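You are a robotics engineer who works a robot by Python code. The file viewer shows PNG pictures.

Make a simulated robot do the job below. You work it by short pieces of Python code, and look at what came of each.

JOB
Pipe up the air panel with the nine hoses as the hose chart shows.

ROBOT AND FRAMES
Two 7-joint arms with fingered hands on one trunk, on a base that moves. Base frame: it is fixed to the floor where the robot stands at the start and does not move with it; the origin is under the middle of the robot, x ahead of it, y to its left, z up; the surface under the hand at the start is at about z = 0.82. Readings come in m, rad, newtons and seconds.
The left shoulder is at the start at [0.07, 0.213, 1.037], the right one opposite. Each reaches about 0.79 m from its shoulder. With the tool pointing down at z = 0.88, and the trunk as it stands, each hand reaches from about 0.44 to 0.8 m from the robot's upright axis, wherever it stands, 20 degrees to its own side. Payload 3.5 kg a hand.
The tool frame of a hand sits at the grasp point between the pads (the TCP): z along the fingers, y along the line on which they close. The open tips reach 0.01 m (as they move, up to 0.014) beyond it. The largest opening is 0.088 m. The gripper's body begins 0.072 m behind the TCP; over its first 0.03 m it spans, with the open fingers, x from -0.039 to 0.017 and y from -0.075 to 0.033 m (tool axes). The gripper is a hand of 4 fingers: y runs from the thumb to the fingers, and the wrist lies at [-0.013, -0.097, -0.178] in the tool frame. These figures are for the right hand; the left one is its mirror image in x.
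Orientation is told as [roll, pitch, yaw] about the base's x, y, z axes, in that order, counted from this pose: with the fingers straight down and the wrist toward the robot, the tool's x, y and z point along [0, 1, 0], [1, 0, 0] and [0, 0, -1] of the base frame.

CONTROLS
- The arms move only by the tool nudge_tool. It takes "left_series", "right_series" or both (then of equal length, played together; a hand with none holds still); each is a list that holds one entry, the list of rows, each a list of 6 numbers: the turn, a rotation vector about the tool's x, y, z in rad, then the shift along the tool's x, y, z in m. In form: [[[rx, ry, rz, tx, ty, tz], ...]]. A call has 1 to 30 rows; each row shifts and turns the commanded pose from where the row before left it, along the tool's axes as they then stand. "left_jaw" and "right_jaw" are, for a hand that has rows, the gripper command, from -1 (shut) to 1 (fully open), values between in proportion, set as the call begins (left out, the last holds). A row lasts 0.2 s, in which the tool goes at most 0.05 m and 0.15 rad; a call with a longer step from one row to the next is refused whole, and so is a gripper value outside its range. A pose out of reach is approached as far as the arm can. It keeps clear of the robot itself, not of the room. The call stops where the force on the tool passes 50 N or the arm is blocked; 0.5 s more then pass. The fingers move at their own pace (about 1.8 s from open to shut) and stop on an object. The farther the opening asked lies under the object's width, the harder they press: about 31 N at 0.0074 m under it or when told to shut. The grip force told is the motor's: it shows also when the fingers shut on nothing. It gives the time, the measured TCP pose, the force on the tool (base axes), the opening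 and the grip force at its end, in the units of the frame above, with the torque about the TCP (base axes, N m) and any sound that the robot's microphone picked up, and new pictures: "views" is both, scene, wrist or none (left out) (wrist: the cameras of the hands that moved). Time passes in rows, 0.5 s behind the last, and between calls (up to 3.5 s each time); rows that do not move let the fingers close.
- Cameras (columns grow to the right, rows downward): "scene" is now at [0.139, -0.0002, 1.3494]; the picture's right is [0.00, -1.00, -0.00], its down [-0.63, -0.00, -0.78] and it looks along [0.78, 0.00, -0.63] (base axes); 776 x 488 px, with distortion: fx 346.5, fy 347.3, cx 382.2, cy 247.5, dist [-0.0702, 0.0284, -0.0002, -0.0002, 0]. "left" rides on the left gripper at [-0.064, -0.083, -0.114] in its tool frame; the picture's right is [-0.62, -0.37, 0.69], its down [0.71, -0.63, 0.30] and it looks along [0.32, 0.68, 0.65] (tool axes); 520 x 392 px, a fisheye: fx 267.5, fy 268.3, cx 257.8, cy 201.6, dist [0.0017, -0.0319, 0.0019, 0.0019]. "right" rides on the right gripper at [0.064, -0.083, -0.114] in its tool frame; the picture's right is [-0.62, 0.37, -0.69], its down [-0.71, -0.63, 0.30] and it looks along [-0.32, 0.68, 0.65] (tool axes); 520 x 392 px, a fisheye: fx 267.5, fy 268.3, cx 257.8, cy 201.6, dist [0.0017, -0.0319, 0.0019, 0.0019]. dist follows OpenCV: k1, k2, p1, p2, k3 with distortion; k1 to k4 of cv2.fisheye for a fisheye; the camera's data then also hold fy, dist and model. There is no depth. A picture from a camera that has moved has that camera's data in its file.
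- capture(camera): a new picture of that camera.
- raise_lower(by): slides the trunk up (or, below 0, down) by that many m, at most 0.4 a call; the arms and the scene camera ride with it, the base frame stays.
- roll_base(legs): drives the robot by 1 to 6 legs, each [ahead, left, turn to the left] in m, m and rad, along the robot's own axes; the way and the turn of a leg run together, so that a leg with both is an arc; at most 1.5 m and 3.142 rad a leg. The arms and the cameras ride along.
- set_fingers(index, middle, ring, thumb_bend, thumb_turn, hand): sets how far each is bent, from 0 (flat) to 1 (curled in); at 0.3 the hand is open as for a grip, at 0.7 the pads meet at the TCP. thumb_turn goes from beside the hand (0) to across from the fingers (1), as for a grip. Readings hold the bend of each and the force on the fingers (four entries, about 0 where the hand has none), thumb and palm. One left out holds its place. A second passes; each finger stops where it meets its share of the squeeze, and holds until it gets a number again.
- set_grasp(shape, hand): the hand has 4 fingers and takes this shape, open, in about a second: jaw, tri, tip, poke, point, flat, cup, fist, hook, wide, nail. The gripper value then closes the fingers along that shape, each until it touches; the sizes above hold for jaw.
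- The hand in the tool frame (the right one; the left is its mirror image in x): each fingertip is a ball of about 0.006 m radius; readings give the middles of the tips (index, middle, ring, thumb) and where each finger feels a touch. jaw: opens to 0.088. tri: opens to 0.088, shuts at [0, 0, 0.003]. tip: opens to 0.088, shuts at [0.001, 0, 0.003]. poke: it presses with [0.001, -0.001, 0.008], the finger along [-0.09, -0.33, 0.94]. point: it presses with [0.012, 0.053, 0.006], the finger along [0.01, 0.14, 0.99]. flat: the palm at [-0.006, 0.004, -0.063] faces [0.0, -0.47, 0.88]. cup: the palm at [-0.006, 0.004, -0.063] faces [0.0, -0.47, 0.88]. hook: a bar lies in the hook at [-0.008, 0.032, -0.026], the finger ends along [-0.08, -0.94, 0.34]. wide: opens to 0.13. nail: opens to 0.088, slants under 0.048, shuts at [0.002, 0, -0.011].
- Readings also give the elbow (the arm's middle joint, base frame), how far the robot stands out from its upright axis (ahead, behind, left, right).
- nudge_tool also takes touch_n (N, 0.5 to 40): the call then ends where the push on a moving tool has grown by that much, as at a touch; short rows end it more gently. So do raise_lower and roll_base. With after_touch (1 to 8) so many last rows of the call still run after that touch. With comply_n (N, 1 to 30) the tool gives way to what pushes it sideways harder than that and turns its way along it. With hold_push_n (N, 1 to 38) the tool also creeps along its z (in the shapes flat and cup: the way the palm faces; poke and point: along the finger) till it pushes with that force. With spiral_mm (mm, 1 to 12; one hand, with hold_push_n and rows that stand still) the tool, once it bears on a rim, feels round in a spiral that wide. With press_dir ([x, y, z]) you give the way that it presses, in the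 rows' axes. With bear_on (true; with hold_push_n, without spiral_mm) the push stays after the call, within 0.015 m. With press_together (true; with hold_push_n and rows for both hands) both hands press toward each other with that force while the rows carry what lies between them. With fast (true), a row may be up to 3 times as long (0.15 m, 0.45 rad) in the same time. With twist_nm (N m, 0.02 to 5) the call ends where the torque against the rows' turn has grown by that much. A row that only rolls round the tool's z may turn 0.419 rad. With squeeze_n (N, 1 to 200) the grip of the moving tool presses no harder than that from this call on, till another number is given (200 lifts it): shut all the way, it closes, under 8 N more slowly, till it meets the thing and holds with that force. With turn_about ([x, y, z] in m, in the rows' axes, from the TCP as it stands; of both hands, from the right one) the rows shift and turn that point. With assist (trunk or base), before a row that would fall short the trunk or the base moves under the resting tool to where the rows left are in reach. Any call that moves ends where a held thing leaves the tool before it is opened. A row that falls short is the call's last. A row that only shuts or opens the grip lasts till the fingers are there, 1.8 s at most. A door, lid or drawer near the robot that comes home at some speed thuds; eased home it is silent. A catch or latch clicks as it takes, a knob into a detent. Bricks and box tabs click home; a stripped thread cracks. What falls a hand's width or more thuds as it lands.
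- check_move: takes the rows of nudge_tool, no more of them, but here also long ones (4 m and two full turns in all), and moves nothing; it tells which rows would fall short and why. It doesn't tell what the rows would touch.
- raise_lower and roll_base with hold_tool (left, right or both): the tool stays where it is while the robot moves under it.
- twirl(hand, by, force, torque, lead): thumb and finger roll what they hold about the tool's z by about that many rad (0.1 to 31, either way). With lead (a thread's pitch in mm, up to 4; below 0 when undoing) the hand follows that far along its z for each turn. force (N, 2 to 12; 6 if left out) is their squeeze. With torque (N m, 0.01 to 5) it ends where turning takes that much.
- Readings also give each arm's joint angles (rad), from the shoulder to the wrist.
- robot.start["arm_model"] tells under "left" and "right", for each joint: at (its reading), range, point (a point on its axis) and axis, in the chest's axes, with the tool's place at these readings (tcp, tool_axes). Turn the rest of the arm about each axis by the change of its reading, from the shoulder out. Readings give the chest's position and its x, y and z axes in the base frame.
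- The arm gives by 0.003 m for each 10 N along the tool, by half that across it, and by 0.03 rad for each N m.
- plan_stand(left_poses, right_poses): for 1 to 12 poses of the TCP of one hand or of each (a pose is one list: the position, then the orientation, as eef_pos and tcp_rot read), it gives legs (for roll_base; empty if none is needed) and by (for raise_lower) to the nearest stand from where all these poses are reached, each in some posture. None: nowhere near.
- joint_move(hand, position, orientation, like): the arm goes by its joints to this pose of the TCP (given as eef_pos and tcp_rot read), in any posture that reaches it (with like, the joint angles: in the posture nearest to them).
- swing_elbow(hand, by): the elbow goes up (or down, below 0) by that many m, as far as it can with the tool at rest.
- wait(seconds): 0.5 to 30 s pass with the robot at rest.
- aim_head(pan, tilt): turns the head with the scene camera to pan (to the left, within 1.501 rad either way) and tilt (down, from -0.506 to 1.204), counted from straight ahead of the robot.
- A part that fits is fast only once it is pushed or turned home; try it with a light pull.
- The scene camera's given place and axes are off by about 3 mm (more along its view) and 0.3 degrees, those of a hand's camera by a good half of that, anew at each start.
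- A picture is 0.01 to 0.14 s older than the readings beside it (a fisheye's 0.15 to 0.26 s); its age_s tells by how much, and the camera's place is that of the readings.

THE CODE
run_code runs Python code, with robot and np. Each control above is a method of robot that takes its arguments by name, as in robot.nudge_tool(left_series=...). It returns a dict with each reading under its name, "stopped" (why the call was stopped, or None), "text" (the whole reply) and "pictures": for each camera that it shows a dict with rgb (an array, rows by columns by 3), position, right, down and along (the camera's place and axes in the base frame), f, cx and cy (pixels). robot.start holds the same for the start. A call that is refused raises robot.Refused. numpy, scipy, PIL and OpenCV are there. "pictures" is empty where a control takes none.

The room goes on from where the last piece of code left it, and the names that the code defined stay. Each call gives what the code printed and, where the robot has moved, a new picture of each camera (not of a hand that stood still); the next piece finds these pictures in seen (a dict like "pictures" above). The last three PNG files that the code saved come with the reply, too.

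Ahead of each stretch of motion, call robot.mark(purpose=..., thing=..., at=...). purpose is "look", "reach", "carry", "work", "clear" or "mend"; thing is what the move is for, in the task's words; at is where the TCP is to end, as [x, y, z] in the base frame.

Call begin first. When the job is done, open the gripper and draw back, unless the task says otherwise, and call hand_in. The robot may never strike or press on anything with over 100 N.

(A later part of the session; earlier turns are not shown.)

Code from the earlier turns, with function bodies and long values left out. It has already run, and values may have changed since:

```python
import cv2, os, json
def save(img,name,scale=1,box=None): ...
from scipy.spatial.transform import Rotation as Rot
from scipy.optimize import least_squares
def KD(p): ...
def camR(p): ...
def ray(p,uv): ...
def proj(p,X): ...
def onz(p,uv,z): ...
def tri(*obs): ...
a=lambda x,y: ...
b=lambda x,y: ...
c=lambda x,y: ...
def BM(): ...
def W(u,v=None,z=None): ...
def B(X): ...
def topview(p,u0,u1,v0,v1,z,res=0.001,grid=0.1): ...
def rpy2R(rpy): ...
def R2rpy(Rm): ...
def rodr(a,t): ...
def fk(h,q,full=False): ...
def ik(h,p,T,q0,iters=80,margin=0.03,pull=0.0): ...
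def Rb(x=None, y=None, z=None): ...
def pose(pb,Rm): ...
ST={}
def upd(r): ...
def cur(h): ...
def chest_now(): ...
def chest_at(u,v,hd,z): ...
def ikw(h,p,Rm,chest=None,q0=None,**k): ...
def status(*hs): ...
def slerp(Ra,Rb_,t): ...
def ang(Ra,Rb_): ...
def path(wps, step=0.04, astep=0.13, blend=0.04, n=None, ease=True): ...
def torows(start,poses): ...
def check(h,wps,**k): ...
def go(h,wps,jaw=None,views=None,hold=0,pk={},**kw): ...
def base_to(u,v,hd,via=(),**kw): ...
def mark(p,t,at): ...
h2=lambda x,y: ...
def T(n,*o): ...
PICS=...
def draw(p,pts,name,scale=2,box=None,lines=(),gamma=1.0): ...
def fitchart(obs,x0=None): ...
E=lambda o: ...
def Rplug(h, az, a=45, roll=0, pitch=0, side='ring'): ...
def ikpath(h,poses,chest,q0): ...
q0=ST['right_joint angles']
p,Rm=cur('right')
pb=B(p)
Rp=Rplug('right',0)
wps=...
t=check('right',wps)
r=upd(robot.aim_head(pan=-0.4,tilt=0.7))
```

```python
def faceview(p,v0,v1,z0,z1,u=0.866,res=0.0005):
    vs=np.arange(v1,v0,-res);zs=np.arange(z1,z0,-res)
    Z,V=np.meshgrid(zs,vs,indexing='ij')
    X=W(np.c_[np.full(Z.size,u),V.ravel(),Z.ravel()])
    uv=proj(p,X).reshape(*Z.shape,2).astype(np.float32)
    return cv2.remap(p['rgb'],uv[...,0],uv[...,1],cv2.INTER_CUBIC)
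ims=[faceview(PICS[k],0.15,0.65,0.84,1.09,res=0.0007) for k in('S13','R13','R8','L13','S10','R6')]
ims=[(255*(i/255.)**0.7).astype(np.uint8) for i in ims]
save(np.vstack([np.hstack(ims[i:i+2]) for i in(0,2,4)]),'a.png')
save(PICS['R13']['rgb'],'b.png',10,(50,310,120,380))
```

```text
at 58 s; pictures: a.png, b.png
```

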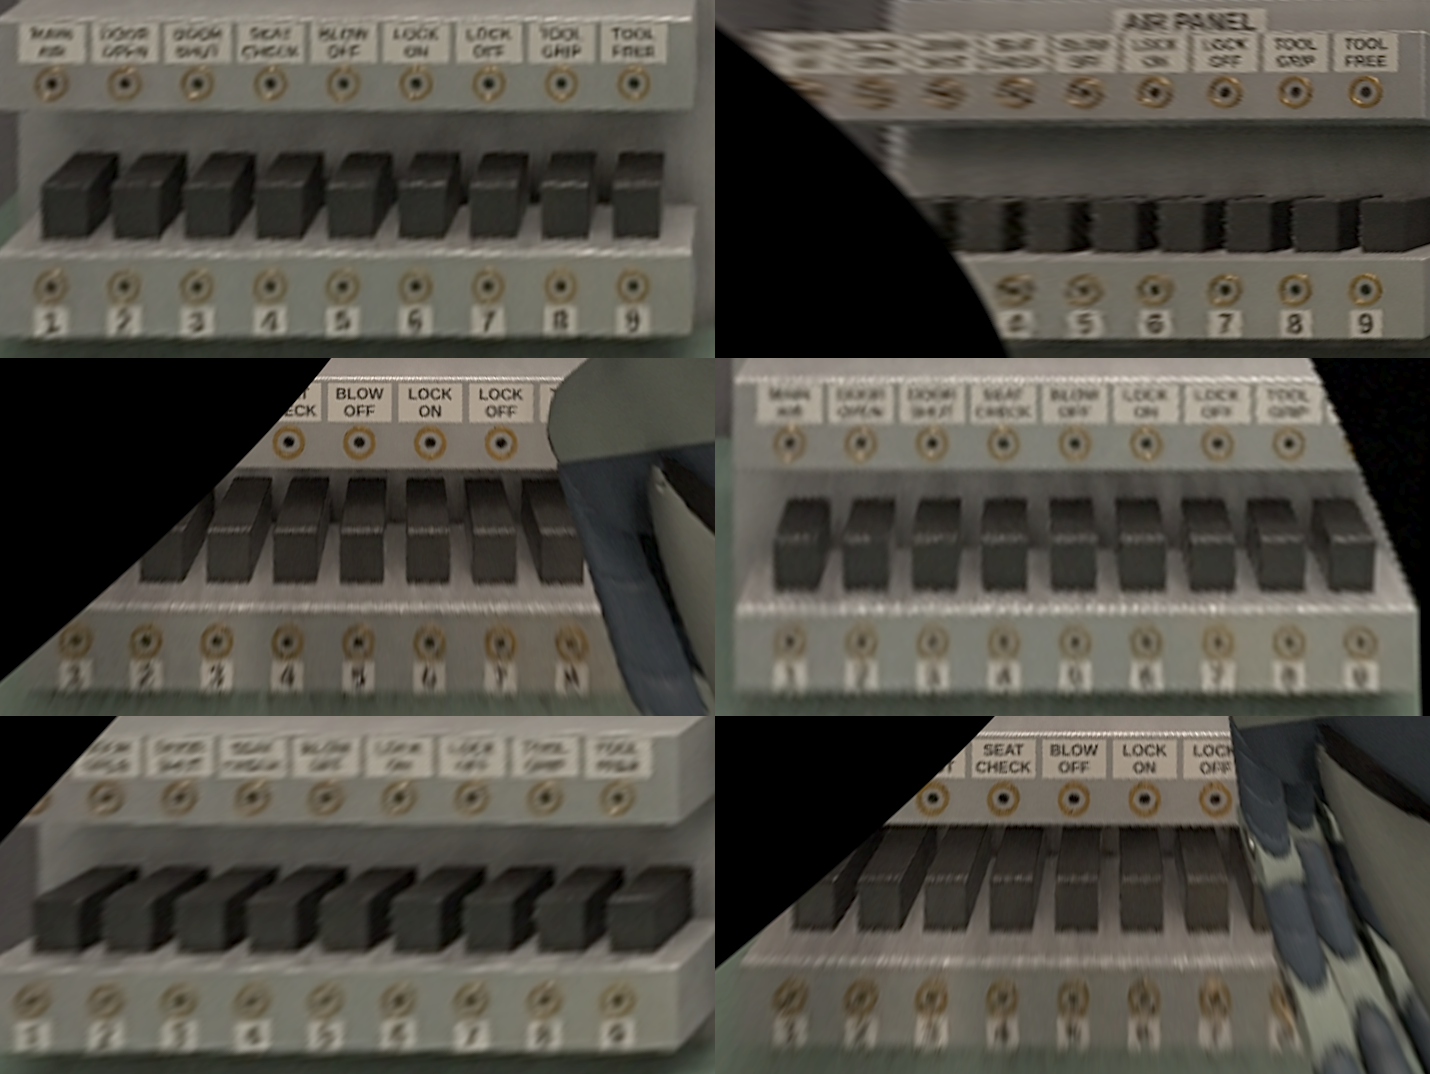

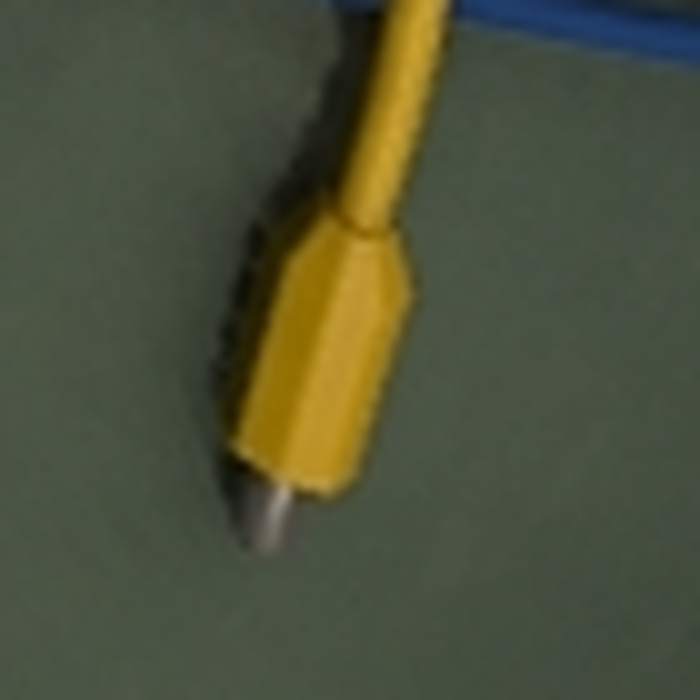

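```python
PAN=dict(u=0.866,v1=0.599,zL=0.89,zU=1.03,yaw=0.0,pitch=0.05)
def port(n,P=None):
    P=P or PAN;i=int(n[1])-1;d=(4-i)*P['pitch']
    return np.array([P['u']-np.sin(P['yaw'])*d,P['v1']-4*P['pitch']+np.cos(P['yaw'])*d,P['z'+n[0]]])
PORTS=[r_+str(i) for r_ in'LU' for i in range(1,10)]
CAL={'S':np.zeros(6),'R':np.zeros(6),'L':np.zeros(6)}
def fix(p,cam,cal=None):
    c_=(cal or CAL)[cam];Rm=camR(p);q=dict(p)
    Rn=Rm@Rot.from_rotvec(c_[:3]).as_matrix()
    q['position']=np.array(p['position'])+Rm@c_[3:];q['right'],q['down'],q['along']=Rn.T
    return q
def findring(p,X,search=0.012,res=0.0004):
    H=search+0.014
    im=faceview(p,X[1]-H,X[1]+H,X[2]-H,X[2]+H,u=X[0],res=res).astype(np.float32)
    br=(im[...,0]-im[...,2])/(im.sum(2)+20)
    n=int(0.014/res);yy,xx=np.mgrid[-n:n+1,-n:n+1]*res;rr=np.hypot(xx,yy)
    tp=np.exp(-((rr-0.0098)/0.0022)**2).astype(np.float32)
    m=cv2.matchTemplate(br,tp,cv2.TM_CCOEFF_NORMED)
    j,i=np.unravel_index(m.argmax(),m.shape)
    if not(0<i<m.shape[1]-1 and 0<j<m.shape[0]-1): return None,0
    di=(m[j,i-1]-m[j,i+1])/(2*(m[j,i-1]-2*m[j,i]+m[j,i+1]));dj=(m[j-1,i]-m[j+1,i])/(2*(m[j-1,i]-2*m[j,i]+m[j+1,i]))
    Y=np.array([X[0],X[1]+H-(i+di+n)*res,X[2]+H-(j+dj+n)*res])
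    return Y,float(m.max())
def inview(p,X,mg=8):
    uv=proj(p,X);Hh,Ww=p['rgb'].shape[:2]
    if (X-p['position'])@np.array(p['along'])<0.02: return False
    if p['model']=='fisheye' and np.hypot(uv[0]-p['cx'],uv[1]-p['cy'])>275: return False
    return mg<uv[0]<Ww-mg and mg<uv[1]<Hh-mg
OBS=[]
def addobs(k,search=0.012,thr=0.72,verbose=True):
    global OBS
    OBS=[o for o in OBS if o[0]!=k]
    p=fix(PICS[k],k[0]);got=[]
    for n in PORTS:
        X=port(n)
        if not inview(p,W(X)): continue
        d=B(p['position'])-X
        if -d[0]/np.linalg.norm(d)<0.3: continue
        Y,s=findring(p,X,search)
        if s>thr: OBS.append((k,n,proj(p,W(Y))));got.append((n,np.round((Y-X)[1:]*1000,1).tolist()))
    if verbose: print(k,got)
    return got
CAL['S'][1]=0.008
for k in PICS: addobs(k,search=0.018)
```

```text
S []
L [('U3', [-1.2, -0.3]), ('U4', [-1.4, 0.1]), ('U5', [-1.1, -0.2]), ('U6', [-0.8, -0.3]), ('U7', [-0.6, -0.3]), ('U8', [-0.4, -0.1]), ('U9', [-0.3, -0.2])]
R []
S1 []
S2 []
S3 [('U1', [4.3, 4.6]), ('U2', [4.0, 4.7]), ('U3', [3.5, 4.8]), ('U4', [3.1, 5.0]), ('U5', [2.8, 5.1]), ('U6', [2.3, 5.2]), ('U7', [2.0, 5.2]), ('U8', [1.5, 5.4]), ('U9', [1.2, 5.5])]
L3 []
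R3 [('U6', [0.5, -0.4]), ('U9', [1.2, -1.2])]
S4 [('L1', [-4.9, 7.3]), ('L2', [-5.1, 7.2])]
S5 [('L2', [1.9, 4.3]), ('U1', [2.5, 5.3]), ('U2', [2.1, 5.3]), ('U3', [1.7, 5.2]), ('U4', [1.3, 5.3]), ('U5', [0.8, 5.2]), ('U6', [0.4, 5.4]), ('U7', [-0.1, 5.5]), ('U8', [-0.5, 5.4]), ('U9', [-0.8, 5.6])]
R5 []
L5 [('U1', [0.3, 0.5]), ('U2', [0.1, 0.3]), ('U4', [0.2, -0.1]), ('U5', [0.6, -0.1])]
R6 [('L4', [0.3, 2.0]), ('L5', [0.5, 1.9]), ('U3', [-1.2, 2.2]), ('U4', [-0.5, 2.1]), ('U5', [0.1, 2.0]), ('U6', [0.6, 1.8]), ('U7', [0.9, 1.6])]
S6 [('L2', [1.9, 4.4]), ('U1', [2.6, 5.1]), ('U2', [2.1, 5.4]), ('U3', [1.7, 4.9]), ('U4', [1.2, 5.4]), ('U5', [0.9, 5.4]), ('U6', [0.3, 5.5]), ('U9', [-0.9, 5.7])]
R7 [('L2', [-1.6, 0.6]), ('L3', [-0.9, 0.5]), ('L4', [-0.4, 0.4]), ('L5', [0.1, 0.1]), ('L6', [0.7, -0.1]), ('L7', [1.2, -0.3]), ('L8', [1.7, -0.4]), ('U5', [-0.5, -0.6]), ('U6', [0.2, -0.8]), ('U7', [0.7, -1.0])]
S7 [('L2', [2.0, 4.4]), ('L6', [2.6, 16.3]), ('U1', [2.6, 5.2]), ('U2', [2.0, 5.4]), ('U3', [1.6, 5.0]), ('U4', [1.1, 5.4]), ('U5', [0.8, 5.3]), ('U6', [0.3, 5.5])]
R8 [('L2', [-0.7, 1.6]), ('L3', [-0.3, 1.3]), ('L4', [0.1, 0.9]), ('L5', [0.4, 0.6]), ('L6', [0.6, 0.2]), ('L7', [0.7, 0.1]), ('U4', [-0.8, 1.1]), ('U5', [-0.2, 0.9]), ('U6', [0.2, 0.7]), ('U7', [0.5, 0.5])]
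S8 [('L2', [1.6, 4.4]), ('U1', [2.6, 5.2]), ('U2', [2.1, 5.4]), ('U3', [1.7, 4.8]), ('U4', [1.1, 5.4]), ('U5', [0.8, 5.3]), ('U6', [0.3, 5.4]), ('U9', [-0.9, 5.5])]
S9 []
R9 []
L9 []
S10 []
R10 []
S11 [('U9', [8.0, 3.1])]
R11 []
S12 []
R12 []
S13 [('L4', [4.4, 1.0]), ('L5', [4.1, 1.4]), ('L7', [3.0, 1.2]), ('L9', [1.9, 1.1]), ('U2', [5.9, 2.4]), ('U3', [5.6, 2.6]), ('U4', [4.8, 2.6]), ('U5', [4.3, 2.6]), ('U6', [3.8, 2.8]), ('U7', [3.2, 2.5]), ('U8', [2.6, 2.7]), ('U9', [2.0, 2.7])]
R13 [('L6', [-6.3, -2.8]), ('L7', [-5.5, -2.9]), ('L8', [-4.7, -2.8]), ('L9', [-3.9, -2.7]), ('U7', [-5.6, -4.5]), ('U8', [-4.7, -4.2]), ('U9', [-3.9, -4.1])]
L13 [('L3', [-1.0, 1.0]), ('L5', [-0.9, 1.0]), ('L6', [-0.7, 0.8]), ('L8', [-0.6, 0.7]), ('U1', [-1.1, 0.6]), ('U2', [-0.7, 0.6]), ('U3', [-0.7, 0.5]), ('U4', [-0.6, 0.3]), ('U5', [-0.6, 0.4]), ('U6', [-0.5, 0.3]), ('U7', [-0.6, 0.2]), ('U8', [-0.5, 0.3])]
at 58 s; pictures: none, as the robot has not moved
```

```python
def BA(wt={}, verbose=True):
    keys=sorted(set(o[0] for o in OBS))
    G={k:([o[1] for o in OBS if o[0]==k],np.array([o[2] for o in OBS if o[0]==k])) for k in keys}
    def unpack(x):
        P=dict(u=x[0],v1=x[1],zL=x[2],zU=x[3],yaw=x[4],pitch=x[5]);cal=dict(S=x[6:12],R=x[12:18],L=x[18:24]);return P,cal,x[24:].reshape(-1,6)
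    def res(x,split=False):
        P,cal,pp=unpack(x);out=[]
        for i,k in enumerate(keys):
            p=fix(PICS[k],k[0],{k[0]:cal[k[0]]+pp[i]})
            out.append((proj(p,W(np.array([port(n,P) for n in G[k][0]])))-G[k][1]).ravel()/0.3)
        if split: return out
        out+=[cal['S'][:3]/0.008,cal['S'][3:]/0.004,cal['R'][:3]/0.004,cal['R'][3:]/0.002,cal['L'][:3]/0.004,cal['L'][3:]/0.002,(pp[:,:3]/0.0015).ravel(),(pp[:,3:]/0.0005).ravel(),[(x[5]-0.05)/0.0001]]
        return np.concatenate(out)
    x0=np.r_[[PAN[k] for k in('u','v1','zL','zU','yaw','pitch')],CAL['S'],CAL['R'],CAL['L'],np.zeros(6*len(keys))]
    s=least_squares(res,x0,loss='soft_l1',f_scale=2,x_scale=0.001)
    P,cal,pp=unpack(s.x);PAN.update({k:float(v) for k,v in P.items()});CAL.update(cal)
    if verbose:
        print({k:round(v,5) for k,v in PAN.items()});print(CAL)
        for k,e,d in zip(keys,res(s.x,True),pp): print(k,len(e)//2,'rms %.2f'%(0.3*np.sqrt(np.mean(e**2))),np.round(d*1000,1))
OBS=[o for o in OBS if not(o[0]=='S7' and o[1]=='L6') and o[0] not in('S6','S7','S8')]
BA(verbose=False)
for k in PICS:
    if k not in('S6','S7','S8','S11','S12'): addobs(k,search=0.005,thr=0.62,verbose=False)
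BA()
```

```text
{'u': 0.86811, 'v1': 0.59809, 'zL': 0.88895, 'zU': 1.02921, 'yaw': -0.00146, 'pitch': 0.05003}
{'S': array([-0.0021,  0.0072,  0.0019,  0.0041,  0.0002,  0.0106]), 'R': array([-0.0005,  0.0046,  0.0009,  0.0004,  0.0005, -0.0004]), 'L': array([-0.0004, -0.0009,  0.0006,  0.0003, -0.0014, -0.0004])}
L 7 rms 0.05 [-0.3  0.1  0.1  0.   0.1 -0. ]
L13 15 rms 0.06 [-0.2 -0.   0.3  0.1 -0.1  0.1]
L3 6 rms 0.05 [ 0.4 -0.5 -0.2 -0.2 -0.1 -0. ]
L5 6 rms 0.04 [ 0.3  0.1 -0.5 -0.  -0.1 -0. ]
L9 1 rms 0.04 [-0.2  0.2  0.3  0.   0.   0. ]
R 2 rms 0.07 [-0.2  0.2 -0.   0.   0.   0. ]
R13 10 rms 0.06 [ 0.3  0.6  0.6  0.3  0.1 -0.2]
R3 4 rms 0.06 [ 0.2 -0.2 -0.1 -0.  -0.  -0. ]
R5 4 rms 0.05 [-0.5  0.1 -0.2  0.   0.1  0. ]
R6 8 rms 0.10 [-0.1 -0.2  0.2 -0.2 -0.   0.6]
R7 10 rms 0.10 [ 0.1 -0.1 -0.   0.2  0.  -1. ]
R8 11 rms 0.07 [ 0.3  0.2 -0.2 -0.3 -0.2  0.4]
S10 5 rms 0.08 [-0.   0.1  0.2  0.1  0.   0. ]
S11 1 rms 0.02 [-0.1  0.3  0.   0.   0.   0. ]
S13 17 rms 0.04 [-0.   0.2 -0.2 -0.   0.   0. ]
S3 10 rms 0.03 [ 0.1 -0.3  0.  -0.  -0.   0. ]
S4 2 rms 0.02 [-0.1  0.1  0.1  0.   0.  -0. ]
S5 11 rms 0.03 [ 0.  -0.1 -0.2 -0.  -0.   0. ]
S9 5 rms 0.06 [ 0.  -0.   0.1  0.   0.  -0. ]
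at 58 s; pictures: none, as the robot has not moved
```

```python
def P_(k): return fix(PICS[k],k[0])
def plugview(k,u,v,z=0.827,H=0.04,res=0.0002):
    return topview(P_(k),u-H,u+H,v-H,v+H,z,res=res,grid=0.01)
ims=[plugview('R8',0.835,0.32),plugview('R9',0.895,-0.145),plugview('R13',0.895,-0.145),plugview('R9',1.02,0.07),plugview('R13',1.02,0.07),plugview('S13',1.02,0.07),plugview('R10',1.0,-0.26),plugview('R9',0.575,0.06)]
ims=[i[:400,:400] for i in ims]
save(np.vstack([np.hstack(ims[:4]),np.hstack(ims[4:])]),'a.png')
```

```text
at 58 s; pictures: a.png
```

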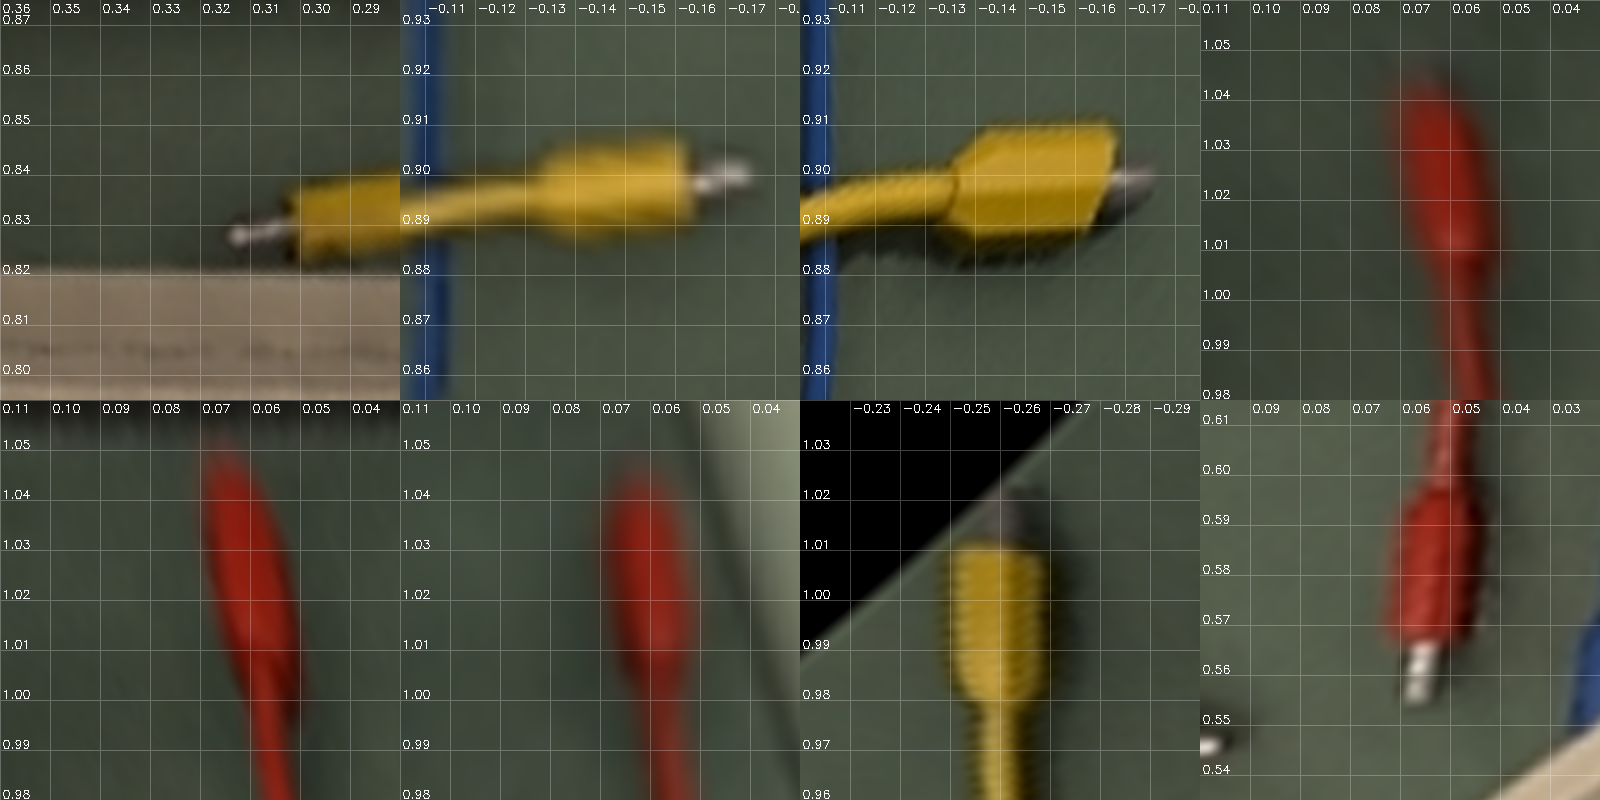

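```python
def totool(p,h,pose=None):
    tp,tR=pose or cur(h);q=dict(p)
    q['position']=tR.T@(np.array(p['position'])-tp)
    for k in('right','down','along'): q[k]=tR.T@np.array(p[k])
    return q
CAMR=totool(P_('R13'),'right');print(CAMR['position'])
for uv in[(290,205),(281,215),(278,240),(271,246)]:
    d=ray(CAMR,uv);t=(-0.008-CAMR['position'][0])/d[0];print(uv,CAMR['position']+d*t)
def colmask(img,col):
    f=img.astype(np.float32);Rr,G,Bb=f[...,0],f[...,1],f[...,2];s=Rr+G+Bb+12
    if col=='R': m=((Rr-G)/s-0.10)/0.24
    elif col=='Y': m=((np.minimum(Rr,G*1.25)-Bb)/s-0.17)/0.22
    else: m=((Bb-Rr)/s-0.05)/0.26
    return np.clip(m,0,1)
PL=dict(r=0.0083,Lb=0.025,Lt=0.032,rt=0.0042,rh=0.0035,Lp=0.013,rp=0.004)
def frame(t):
    t=t/np.linalg.norm(t);e=np.cross([0,0,1.],t)
    if np.linalg.norm(e)<1e-3: e=np.array([1.,0,0])
    e/=np.linalg.norm(e);return t,e,np.cross(t,e)
def ringpts(c_,t,s,r_,n=16,ph=0):
    t,e,f=frame(t);a_=np.arange(n)*2*np.pi/n+ph
    return c_+t*s+r_*(np.outer(np.cos(a_),e)+np.outer(np.sin(a_),f))
def plugpolys(p,c_,t,hose=0.012,M=None):
    M=M or PL
    body=np.vstack([ringpts(c_,t,0,M['r']),ringpts(c_,t,-M['Lb'],M['r']),ringpts(c_,t,-M['Lt'],M['rt'])])
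    hs=np.vstack([ringpts(c_,t,-M['Lt']+0.002,M['rh']),ringpts(c_,t,-M['Lt']-hose,M['rh'])])
    pin=np.vstack([ringpts(c_,t,0,M['rp']),ringpts(c_,t,M['Lp']-0.003,M['rp']),ringpts(c_,t,M['Lp'],0.002)])
    out=[]
    for X in(body,hs,pin):
        uv=proj(p,X);idx=cv2.convexHull(uv.astype(np.float32),returnPoints=False).ravel();out.append(uv[idx])
    return out
def sdpoly(poly,pts):
    e=np.roll(poly,-1,0)-poly;l=np.linalg.norm(e,axis=1);ok=l>1e-6;e=e[ok];l=l[ok];P=poly[ok]
    nrm=np.c_[e[:,1],-e[:,0]]/l[:,None]
    if np.mean(((poly.mean(0)-P)*nrm).sum(1))>0: nrm=-nrm
    return ((pts[:,None,:]-P[None])*nrm[None]).sum(2).max(1)
def plugres(p,cm,c_,t,pts,M=None):
    b_,h_,_=plugpolys(p,c_,t,hose=0.03,M=M);sd=np.minimum(sdpoly(b_,pts),sdpoly(h_,pts))
    return 1/(1+np.exp(np.clip(sd/0.45,-30,30)))-cm[pts[:,1].astype(int),pts[:,0].astype(int)]
def roi(p,c_,t,pad,occ=None,hose=0.006):
    b_,h_,_=plugpolys(p,c_,t,hose=hose);m=np.zeros(p['rgb'].shape[:2],np.uint8)
    for q in(b_,h_): cv2.fillConvexPoly(m,np.round(q).astype(np.int32),1)
    m=cv2.dilate(m,cv2.getStructuringElement(cv2.MORPH_ELLIPSE,(2*pad+1,2*pad+1)))
    if occ is not None: m[occ>0]=0
    y,x=np.nonzero(m);return np.c_[x,y].astype(float)
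def azv(az,el=0): az,el=np.radians(az),np.radians(el);return np.array([np.cos(az)*np.cos(el),np.sin(az)*np.cos(el),np.sin(el)])
def fitlying(keys,col,u,v,az,z=0.828,freez=False,occ={},show='a.png',pads=(8,4,3)):
    ps=[P_(k) for k in keys];cms=[colmask(p['rgb'],col) for p in ps]
    x=np.array([u,v,az,z],float)
    for pad in pads:
        rois=[roi(p,W(x[0],x[1],x[3]),W(azv(x[2])),pad,occ.get(k)) for k,p in zip(keys,ps)]
        f=lambda x:np.concatenate([plugres(p,cm,W(x[0],x[1],x[3]),W(azv(x[2])),pts) for p,cm,pts in zip(ps,cms,rois)]+[[(x[3]-z)*(30 if freez else 1e4)]])
        x=least_squares(f,x,x_scale=[.001,.001,3,.001],diff_step=None,max_nfev=40).x
    if show: save(np.hstack([overlay(p,W(x[0],x[1],x[3]),W(azv(x[2]))) for p in ps]),show)
    return x
def overlay(p,c_,t,size=400,half=None,extra=()):
    polys=plugpolys(p,c_,t);allp=np.vstack(polys);cen=(allp.min(0)+allp.max(0))/2
    half=half or max(20,0.9*(allp.max(0)-allp.min(0)).max());sc=size/(2*half)
    Mx=np.array([[sc,0,size/2-sc*cen[0]],[0,sc,size/2-sc*cen[1]]])
    im=cv2.warpAffine((255*(p['rgb']/255.)**0.7).astype(np.uint8),Mx,(size,size),flags=cv2.INTER_CUBIC)
    for q in list(polys[::2])+list(extra): cv2.polylines(im,[np.round((q*sc+Mx[:,2])*16).astype(np.int32)],True,(0,255,255),1,cv2.LINE_AA,4)
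    return im
print(fitlying(['R13','R9','S10'],'Y',0.898,-0.162,-86,freez=True))
print(fitlying(['R13','R9','S13'],'R',1.035,0.064,8,show='b.png'))
```

```text
[ 0.0648 -0.0835 -0.1129]
(290, 205) [-0.008   0.0428 -0.0132]
(281, 215) [-0.008   0.0349 -0.0085]
(278, 240) [-0.008   0.0104 -0.0161]
(271, 246) [-0.008   0.0068 -0.0123]
[  0.8986  -0.1628 -84.031    0.8266]
[1.032  0.0612 7.6408 0.828 ]
at 58 s; pictures: a.png, b.png
```

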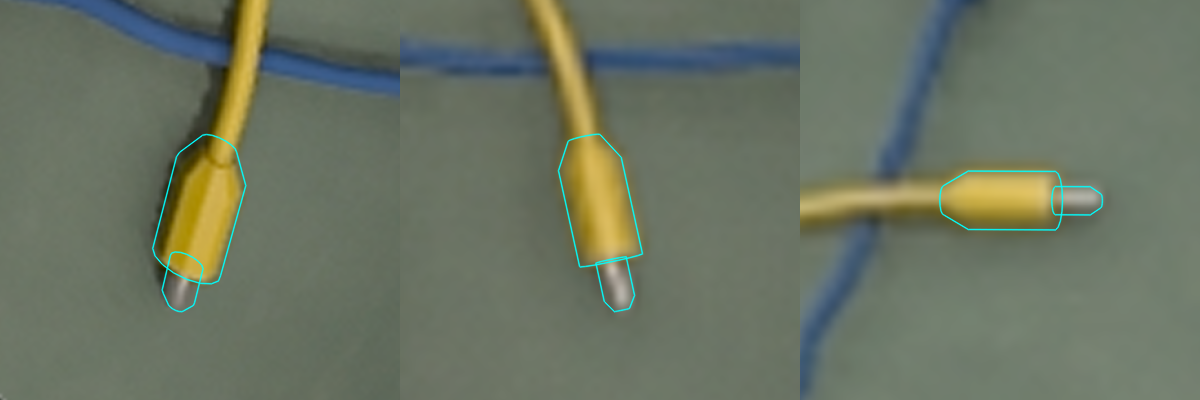

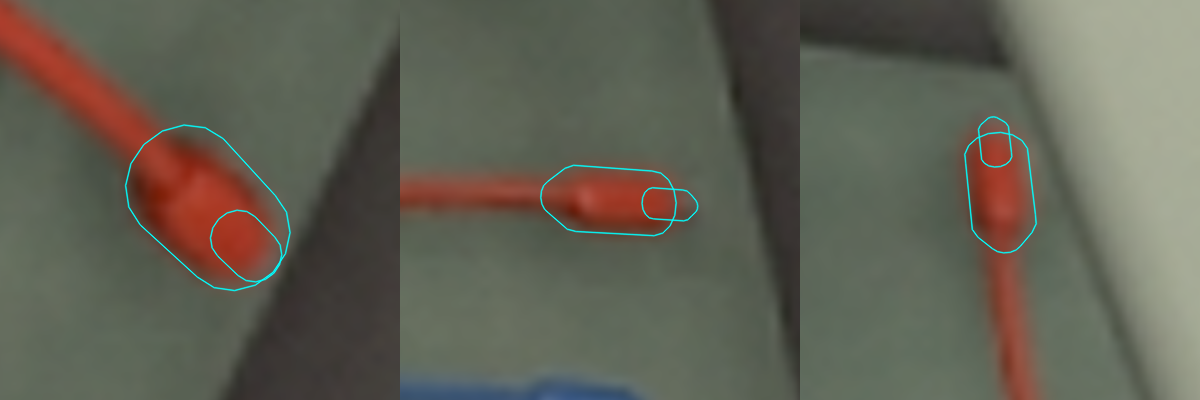

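```python
def fitdims(items):
    data=[]
    for keys,col,x in items:
        x=fitlying(keys,col,*x,z=0.827,show=None)
        for k in keys:
            p=P_(k);data.append((p,colmask(p['rgb'],col),roi(p,W(x[0],x[1],x[3]),W(azv(x[2])),4),len(data_x)))
        data_x.append(x[:3])
    def f(y):
        M=dict(PL,r=y[0],Lb=y[1],Lt=y[2],rh=y[3]);X=y[5:].reshape(-1,3)
        return np.concatenate([plugres(p,cm,W(X[i,0],X[i,1],y[4]),W(azv(X[i,2])),pts,M) for p,cm,pts,i in data])
    y0=np.r_[PL['r'],PL['Lb'],PL['Lt'],PL['rh'],0.827,np.ravel(data_x)]
    return least_squares(f,y0,x_scale=np.r_[[.001]*5,[.001,.001,3]*len(data_x)]).x
data_x=[]
y=fitdims([(['R13','R9','S10'],'Y',(0.8986,-0.1628,-84)),(['R8','R7','R13','S13'],'Y',(0.830,0.340,97))]);print(y)
```

```text
[  0.0074   0.0212   0.0302   0.0033   0.8265   0.8984  -0.1622 -84.264    0.8303   0.3005  99.3523]
at 58 s; pictures: none, as the robot has not moved
```

```python
PL.update(r=0.0074,Lb=0.0215,Lt=0.030,rh=0.0033,rt=0.004,rp=0.0035,Lp=0.013)
ZP=0.8267;A=40;SG=0.014;GT=np.array([0,0,0.003])
x=fitlying(['R13','R9','S13'],'R',1.032,0.0612,7.6,z=ZP,show=None);print(x)
def grasp_pose(x,h='right',dz=0.0,back=0.0,a=None):
    Rm=Rplug(h,x[2],a or A);g=np.array([x[0],x[1],ZP+dz])-azv(x[2])*(SG+back)
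    return W(g)-Rm@GT,Rm
mark("reach","red hose",grasp_pose(x)[0])
wps=[grasp_pose(x,dz=0.08,back=0.07),grasp_pose(x,dz=0.03,back=0.005)]
t=check('right',wps+[grasp_pose(x)])
if 'every row' in t:
    r=go('right',wps,jaw=-0.2,views='both');status('right');print(ST['right_fingertips'])
    PICS['R14']=r['pictures']['right'];PICS['S14']=r['pictures']['scene']
    x=fitlying(['R14','R9'],'R',*x[:3],z=ZP);print(x)
```

```text
[1.0332 0.0613 6.836  0.8267]
check right 9 every row is in reach
right fingertips at the last pose, as now bent (base frame): [[1.016, -0.072, 0.828], [0.993, -0.122, 0.865], [0.998, -0.125, 0.878], [1.01, -0.171, 0.829]]
t 61.2 stopped None | base [0.2043 0.0557] hd 34.8 chest z 1.1405
  right p [1.0138 0.0565 0.8591] F [ 0.8 -0.6  0.4] T [ 0.02  0.04 -0.01] w 0.0345 g 0.1 ff [0.0, 0.1, 0.0, 0.0, 0.1, 0.0] 
    q [1.628, 0.478, -0.675, 0.62, -1.056, 0.166, -1.038] elbow [ 0.6849 -0.0574  1.1342]
  >> right joints allow a turn about the tool's z of: [3.665, -0.175]
[[-0.0001, 0.0238, 0.0032], [-0.0082, -0.0025, -0.0386], [-0.02, -0.0064, -0.0472], [0.0005, -0.0234, 0.0011]]
[1.0336 0.0605 6.6268 0.8266]
at 61 s; pictures: scene, right, a.png
```

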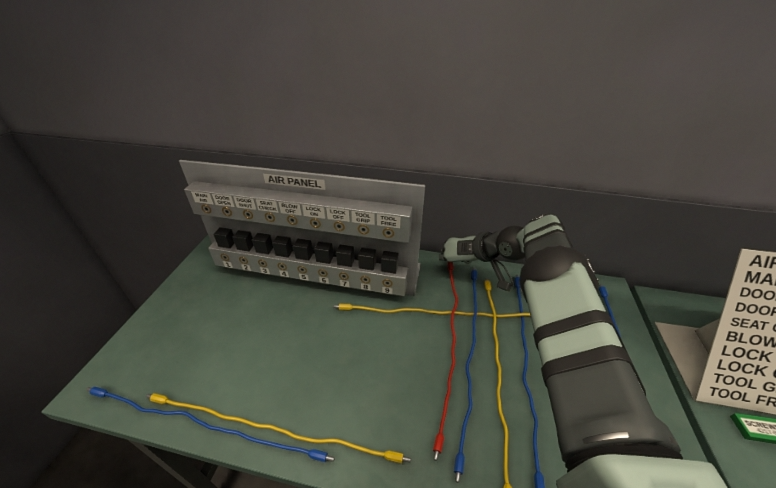

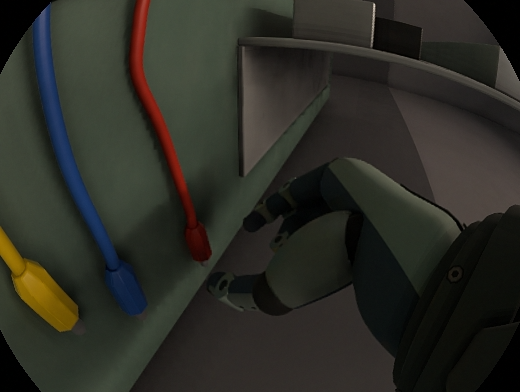

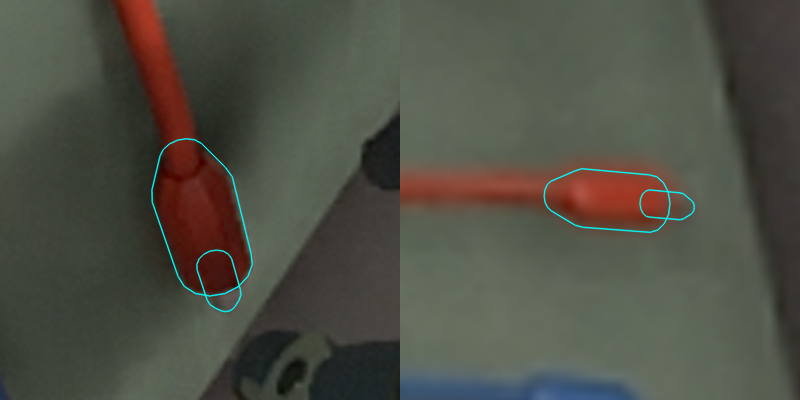

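```python
gp=grasp_pose(x,dz=-0.0005)
r=go('right',[gp],pk=dict(step=0.01),touch_n=3,views='wrist');status('right');print(B(gp[0]),ST['right_fingertips'])
PICS['R15']=r['pictures']['right']
r=upd(robot.nudge_tool(right_series=[[[0.]*6]],right_jaw=-1,squeeze_n=20,views='wrist'));status('right');print(ST['right_fingertips'])
PICS['R16']=r['pictures']['right']
def gam(im,g=0.65): return (255*(im/255.)**g).astype(np.uint8)
save(gam(np.hstack([PICS[k]['rgb'][180:330,170:320] for k in('R15','R16')])),'a.png',5)
```

```text
t 63.0 stopped None | base [0.2044 0.0558] hd 34.8 chest z 1.1401
  right p [1.018  0.061  0.8293] F [ 0.7 -0.4  1.6] T [0.04 0.01 0.02] w 0.0345 g 0.1 ff [1.5, 0.0, 0.1, 0.0, 0.5, 0.0] 
    q [1.463, 0.538, -0.574, 0.372, -1.002, 0.119, -0.955] elbow [ 0.6796 -0.0765  1.0892]
  >> right joints allow a turn about the tool's z of: [3.491, 0.0]
[1.0178 0.0587 0.8285] [[-0.0001, 0.0238, 0.0032], [-0.0082, -0.0025, -0.0386], [-0.02, -0.0064, -0.0472], [0.0005, -0.0234, 0.0011]]
t 63.7 stopped None | base [0.2044 0.0558] hd 34.8 chest z 1.1401
  right p [1.0166 0.0627 0.8305] F [-0.2  0.8  2.2] T [ 0.04 -0.02  0.02] w 0.0224 g 0.1 ff [1.9, 0.0, 0.0, 0.0, 0.2, 0.0] 
    q [1.463, 0.538, -0.574, 0.374, -1.002, 0.119, -0.956] elbow [ 0.6796 -0.0765  1.0892]
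  >> right joints allow a turn about the tool's z of: [3.491, 0.0]
[[0.0004, 0.0183, 0.0045], [-0.0073, -0.0025, -0.04], [-0.02, -0.0064, -0.0472], [-0.0004, -0.018, 0.0029]]
at 64 s; pictures: scene, right, a.png
```

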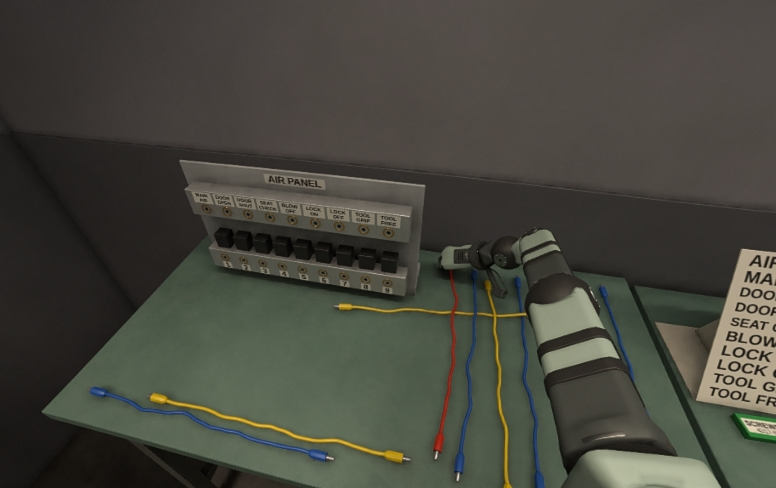

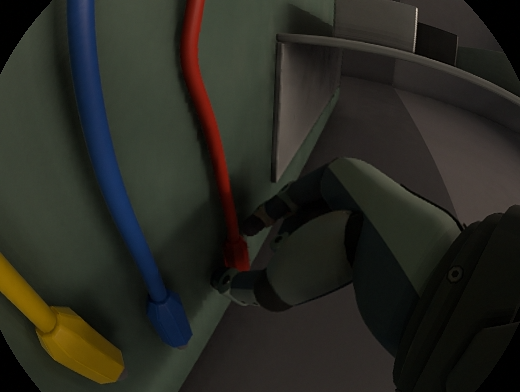

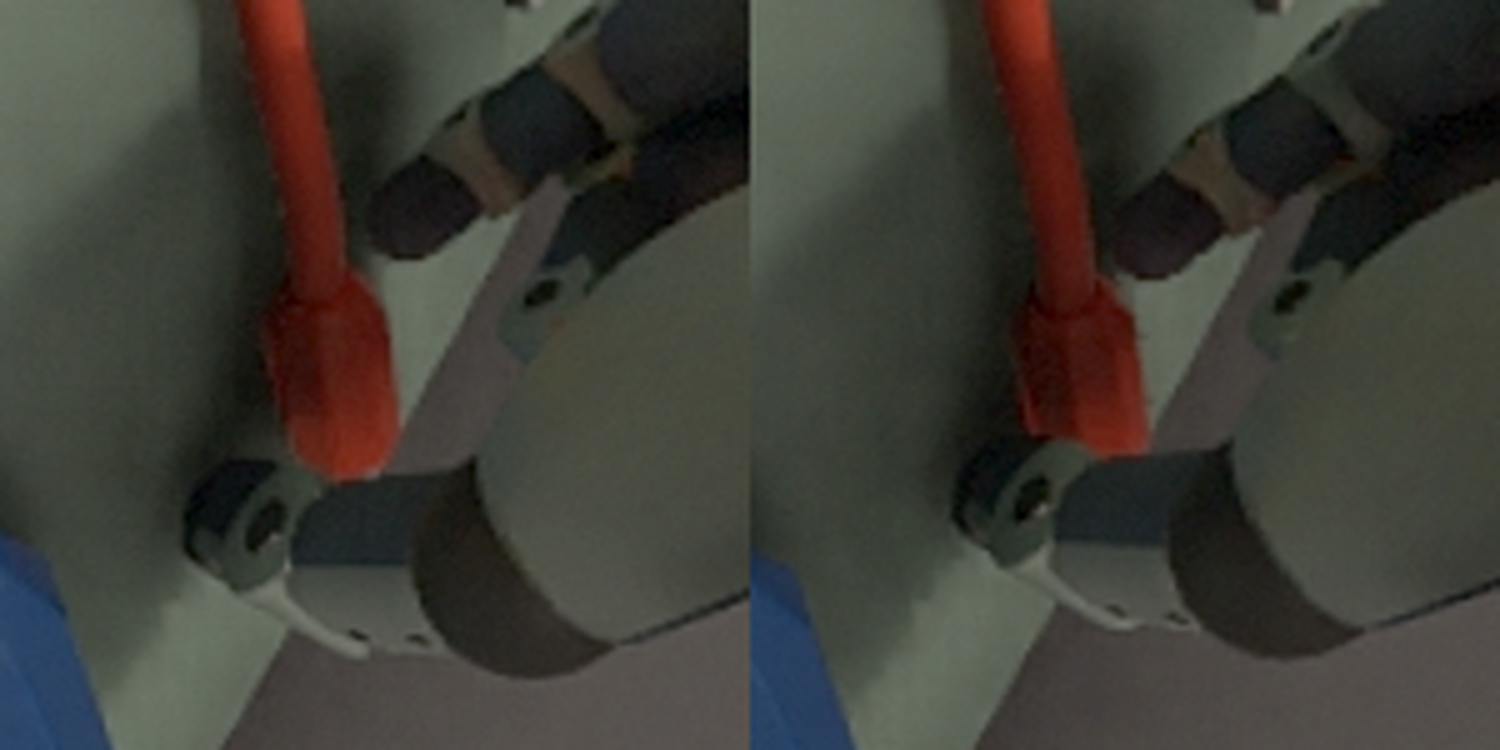

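```python
r=upd(robot.wait(seconds=0.5));status('right');print(ST['right_fingertips'])
PICS['R17']=robot.capture(camera='right')['pictures']['right']
save(gam(PICS['R17']['rgb'][180:330,170:320]),'a.png',6)
```

```text
t 64.2 stopped None | base [0.2044 0.0558] hd 34.8 chest z 1.1401
  right p [1.0165 0.0614 0.8307] F [-0.4  0.2  2.8] T [ 0.05 -0.02  0.02] w 0.0072 g 3.5 ff [4.3, 0.0, 0.0, 0.0, 1.1, 0.0] 
    q [1.463, 0.538, -0.574, 0.374, -1.004, 0.12, -0.956] elbow [ 0.6796 -0.0765  1.0892]
[[-0.0005, 0.0113, 0.0042], [-0.0073, -0.0025, -0.04], [-0.02, -0.0064, -0.0472], [-0.0006, -0.0129, 0.0026]]
at 64 s; pictures: scene, right, a.png
```

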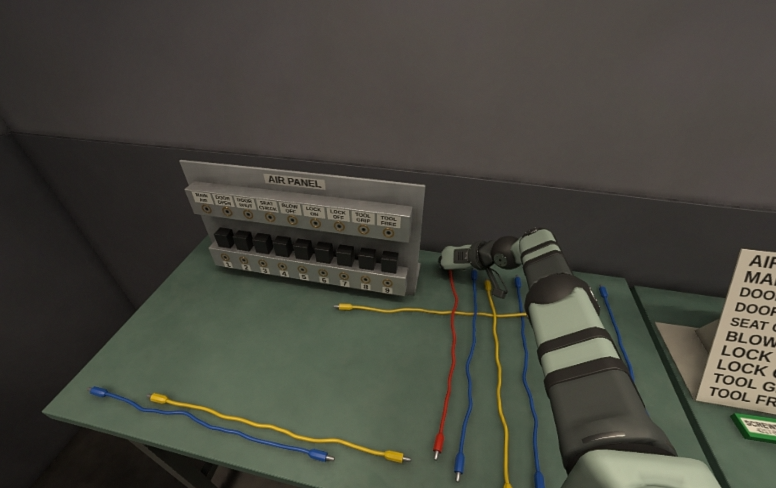

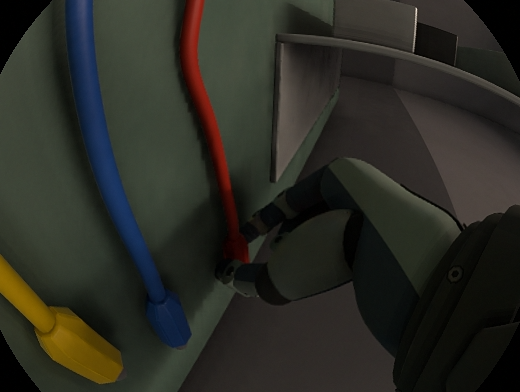

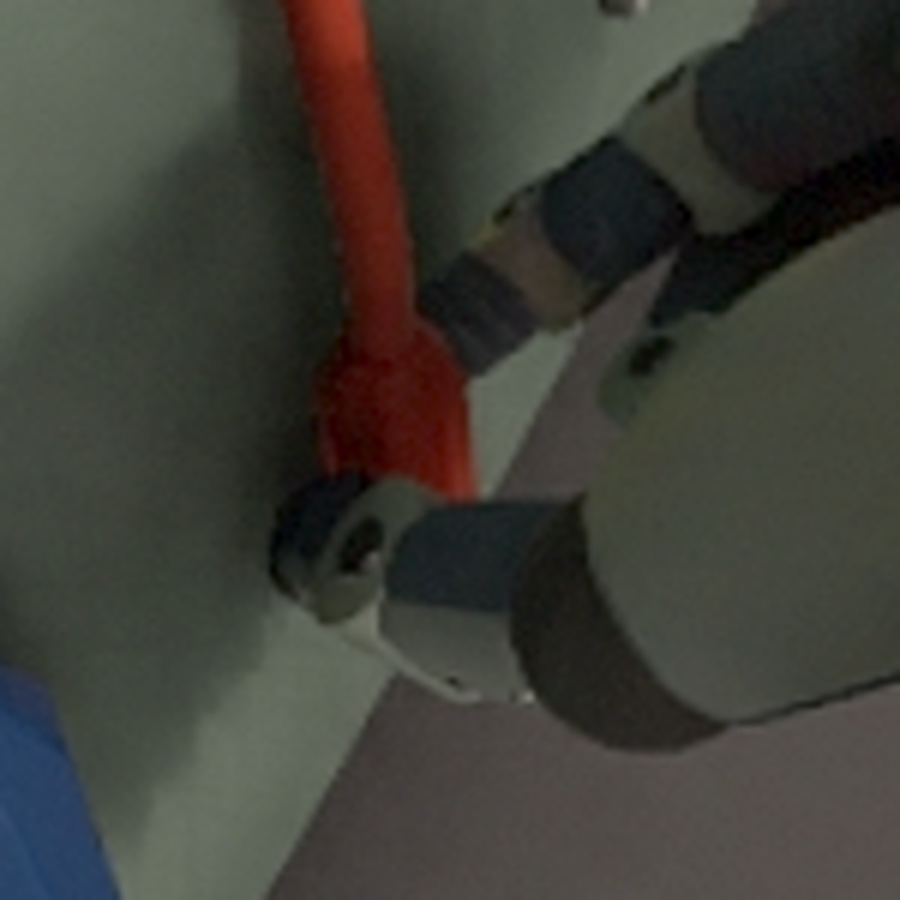

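```python
r=upd(robot.wait(seconds=0.8));status('right');print(ST['right_fingertips'])
PICS['R18']=robot.capture(camera='right')['pictures']['right'];POSE={'R18':cur('right')}
mark("carry","red hose",W(port('L2')-[0.015,0,0]))
p,Rm=cur('right')
r=go('right',[(p+W(-0.01,0,0.03),Rm),(p+W(-0.09,-0.01,0.08),Rm)],pk=dict(step=0.025),views='both');status('right');print(ST['right_fingertips'])
PICS['R19']=r['pictures']['right'];PICS['S19']=r['pictures']['scene'];POSE['R19']=cur('right')
save(gam(np.hstack([PICS[k]['rgb'][180:330,170:320] for k in('R18','R19')])),'a.png',5)
```

```text
t 65.0 stopped None | base [0.2044 0.0558] hd 34.8 chest z 1.1401
  right p [1.0166 0.0613 0.8307] F [-0.1  2.   2.8] T [ 0.03 -0.04 -0.01] w 0.0046 g 20.0 ff [23.5, 0.0, 0.0, 0.0, 20.5, 0.0] 
    q [1.463, 0.536, -0.574, 0.374, -1.002, 0.12, -0.956] elbow [ 0.6796 -0.0765  1.0892]
[[0.0008, 0.0073, 0.0039], [-0.0079, -0.0029, -0.0451], [-0.0219, -0.0059, -0.0515], [-0.0005, -0.0102, 0.0014]]
t 67.6 stopped None | base [0.2044 0.0558] hd 34.8 chest z 1.1417
  right p [0.9253 0.0511 0.9082] F [ 0.5 -0.3  0. ] T [-0.01 -0.02  0.  ] w 0.0055 g 8.9 ff [10.2, 0.0, 0.0, 0.0, 10.3, 0.0] 
    q [1.957, 0.22, -0.89, 1.429, -1.258, 0.354, -1.417] elbow [0.6571 0.0069 1.2304]
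  >> right joints allow a turn about the tool's z of: [1.745, -2.618]
[[0.0008, 0.0073, 0.0039], [-0.0077, -0.0019, -0.0486], [-0.0206, -0.0046, -0.0549], [0.0011, -0.0129, 0.0018]]
at 68 s; pictures: scene, right, a.png
```

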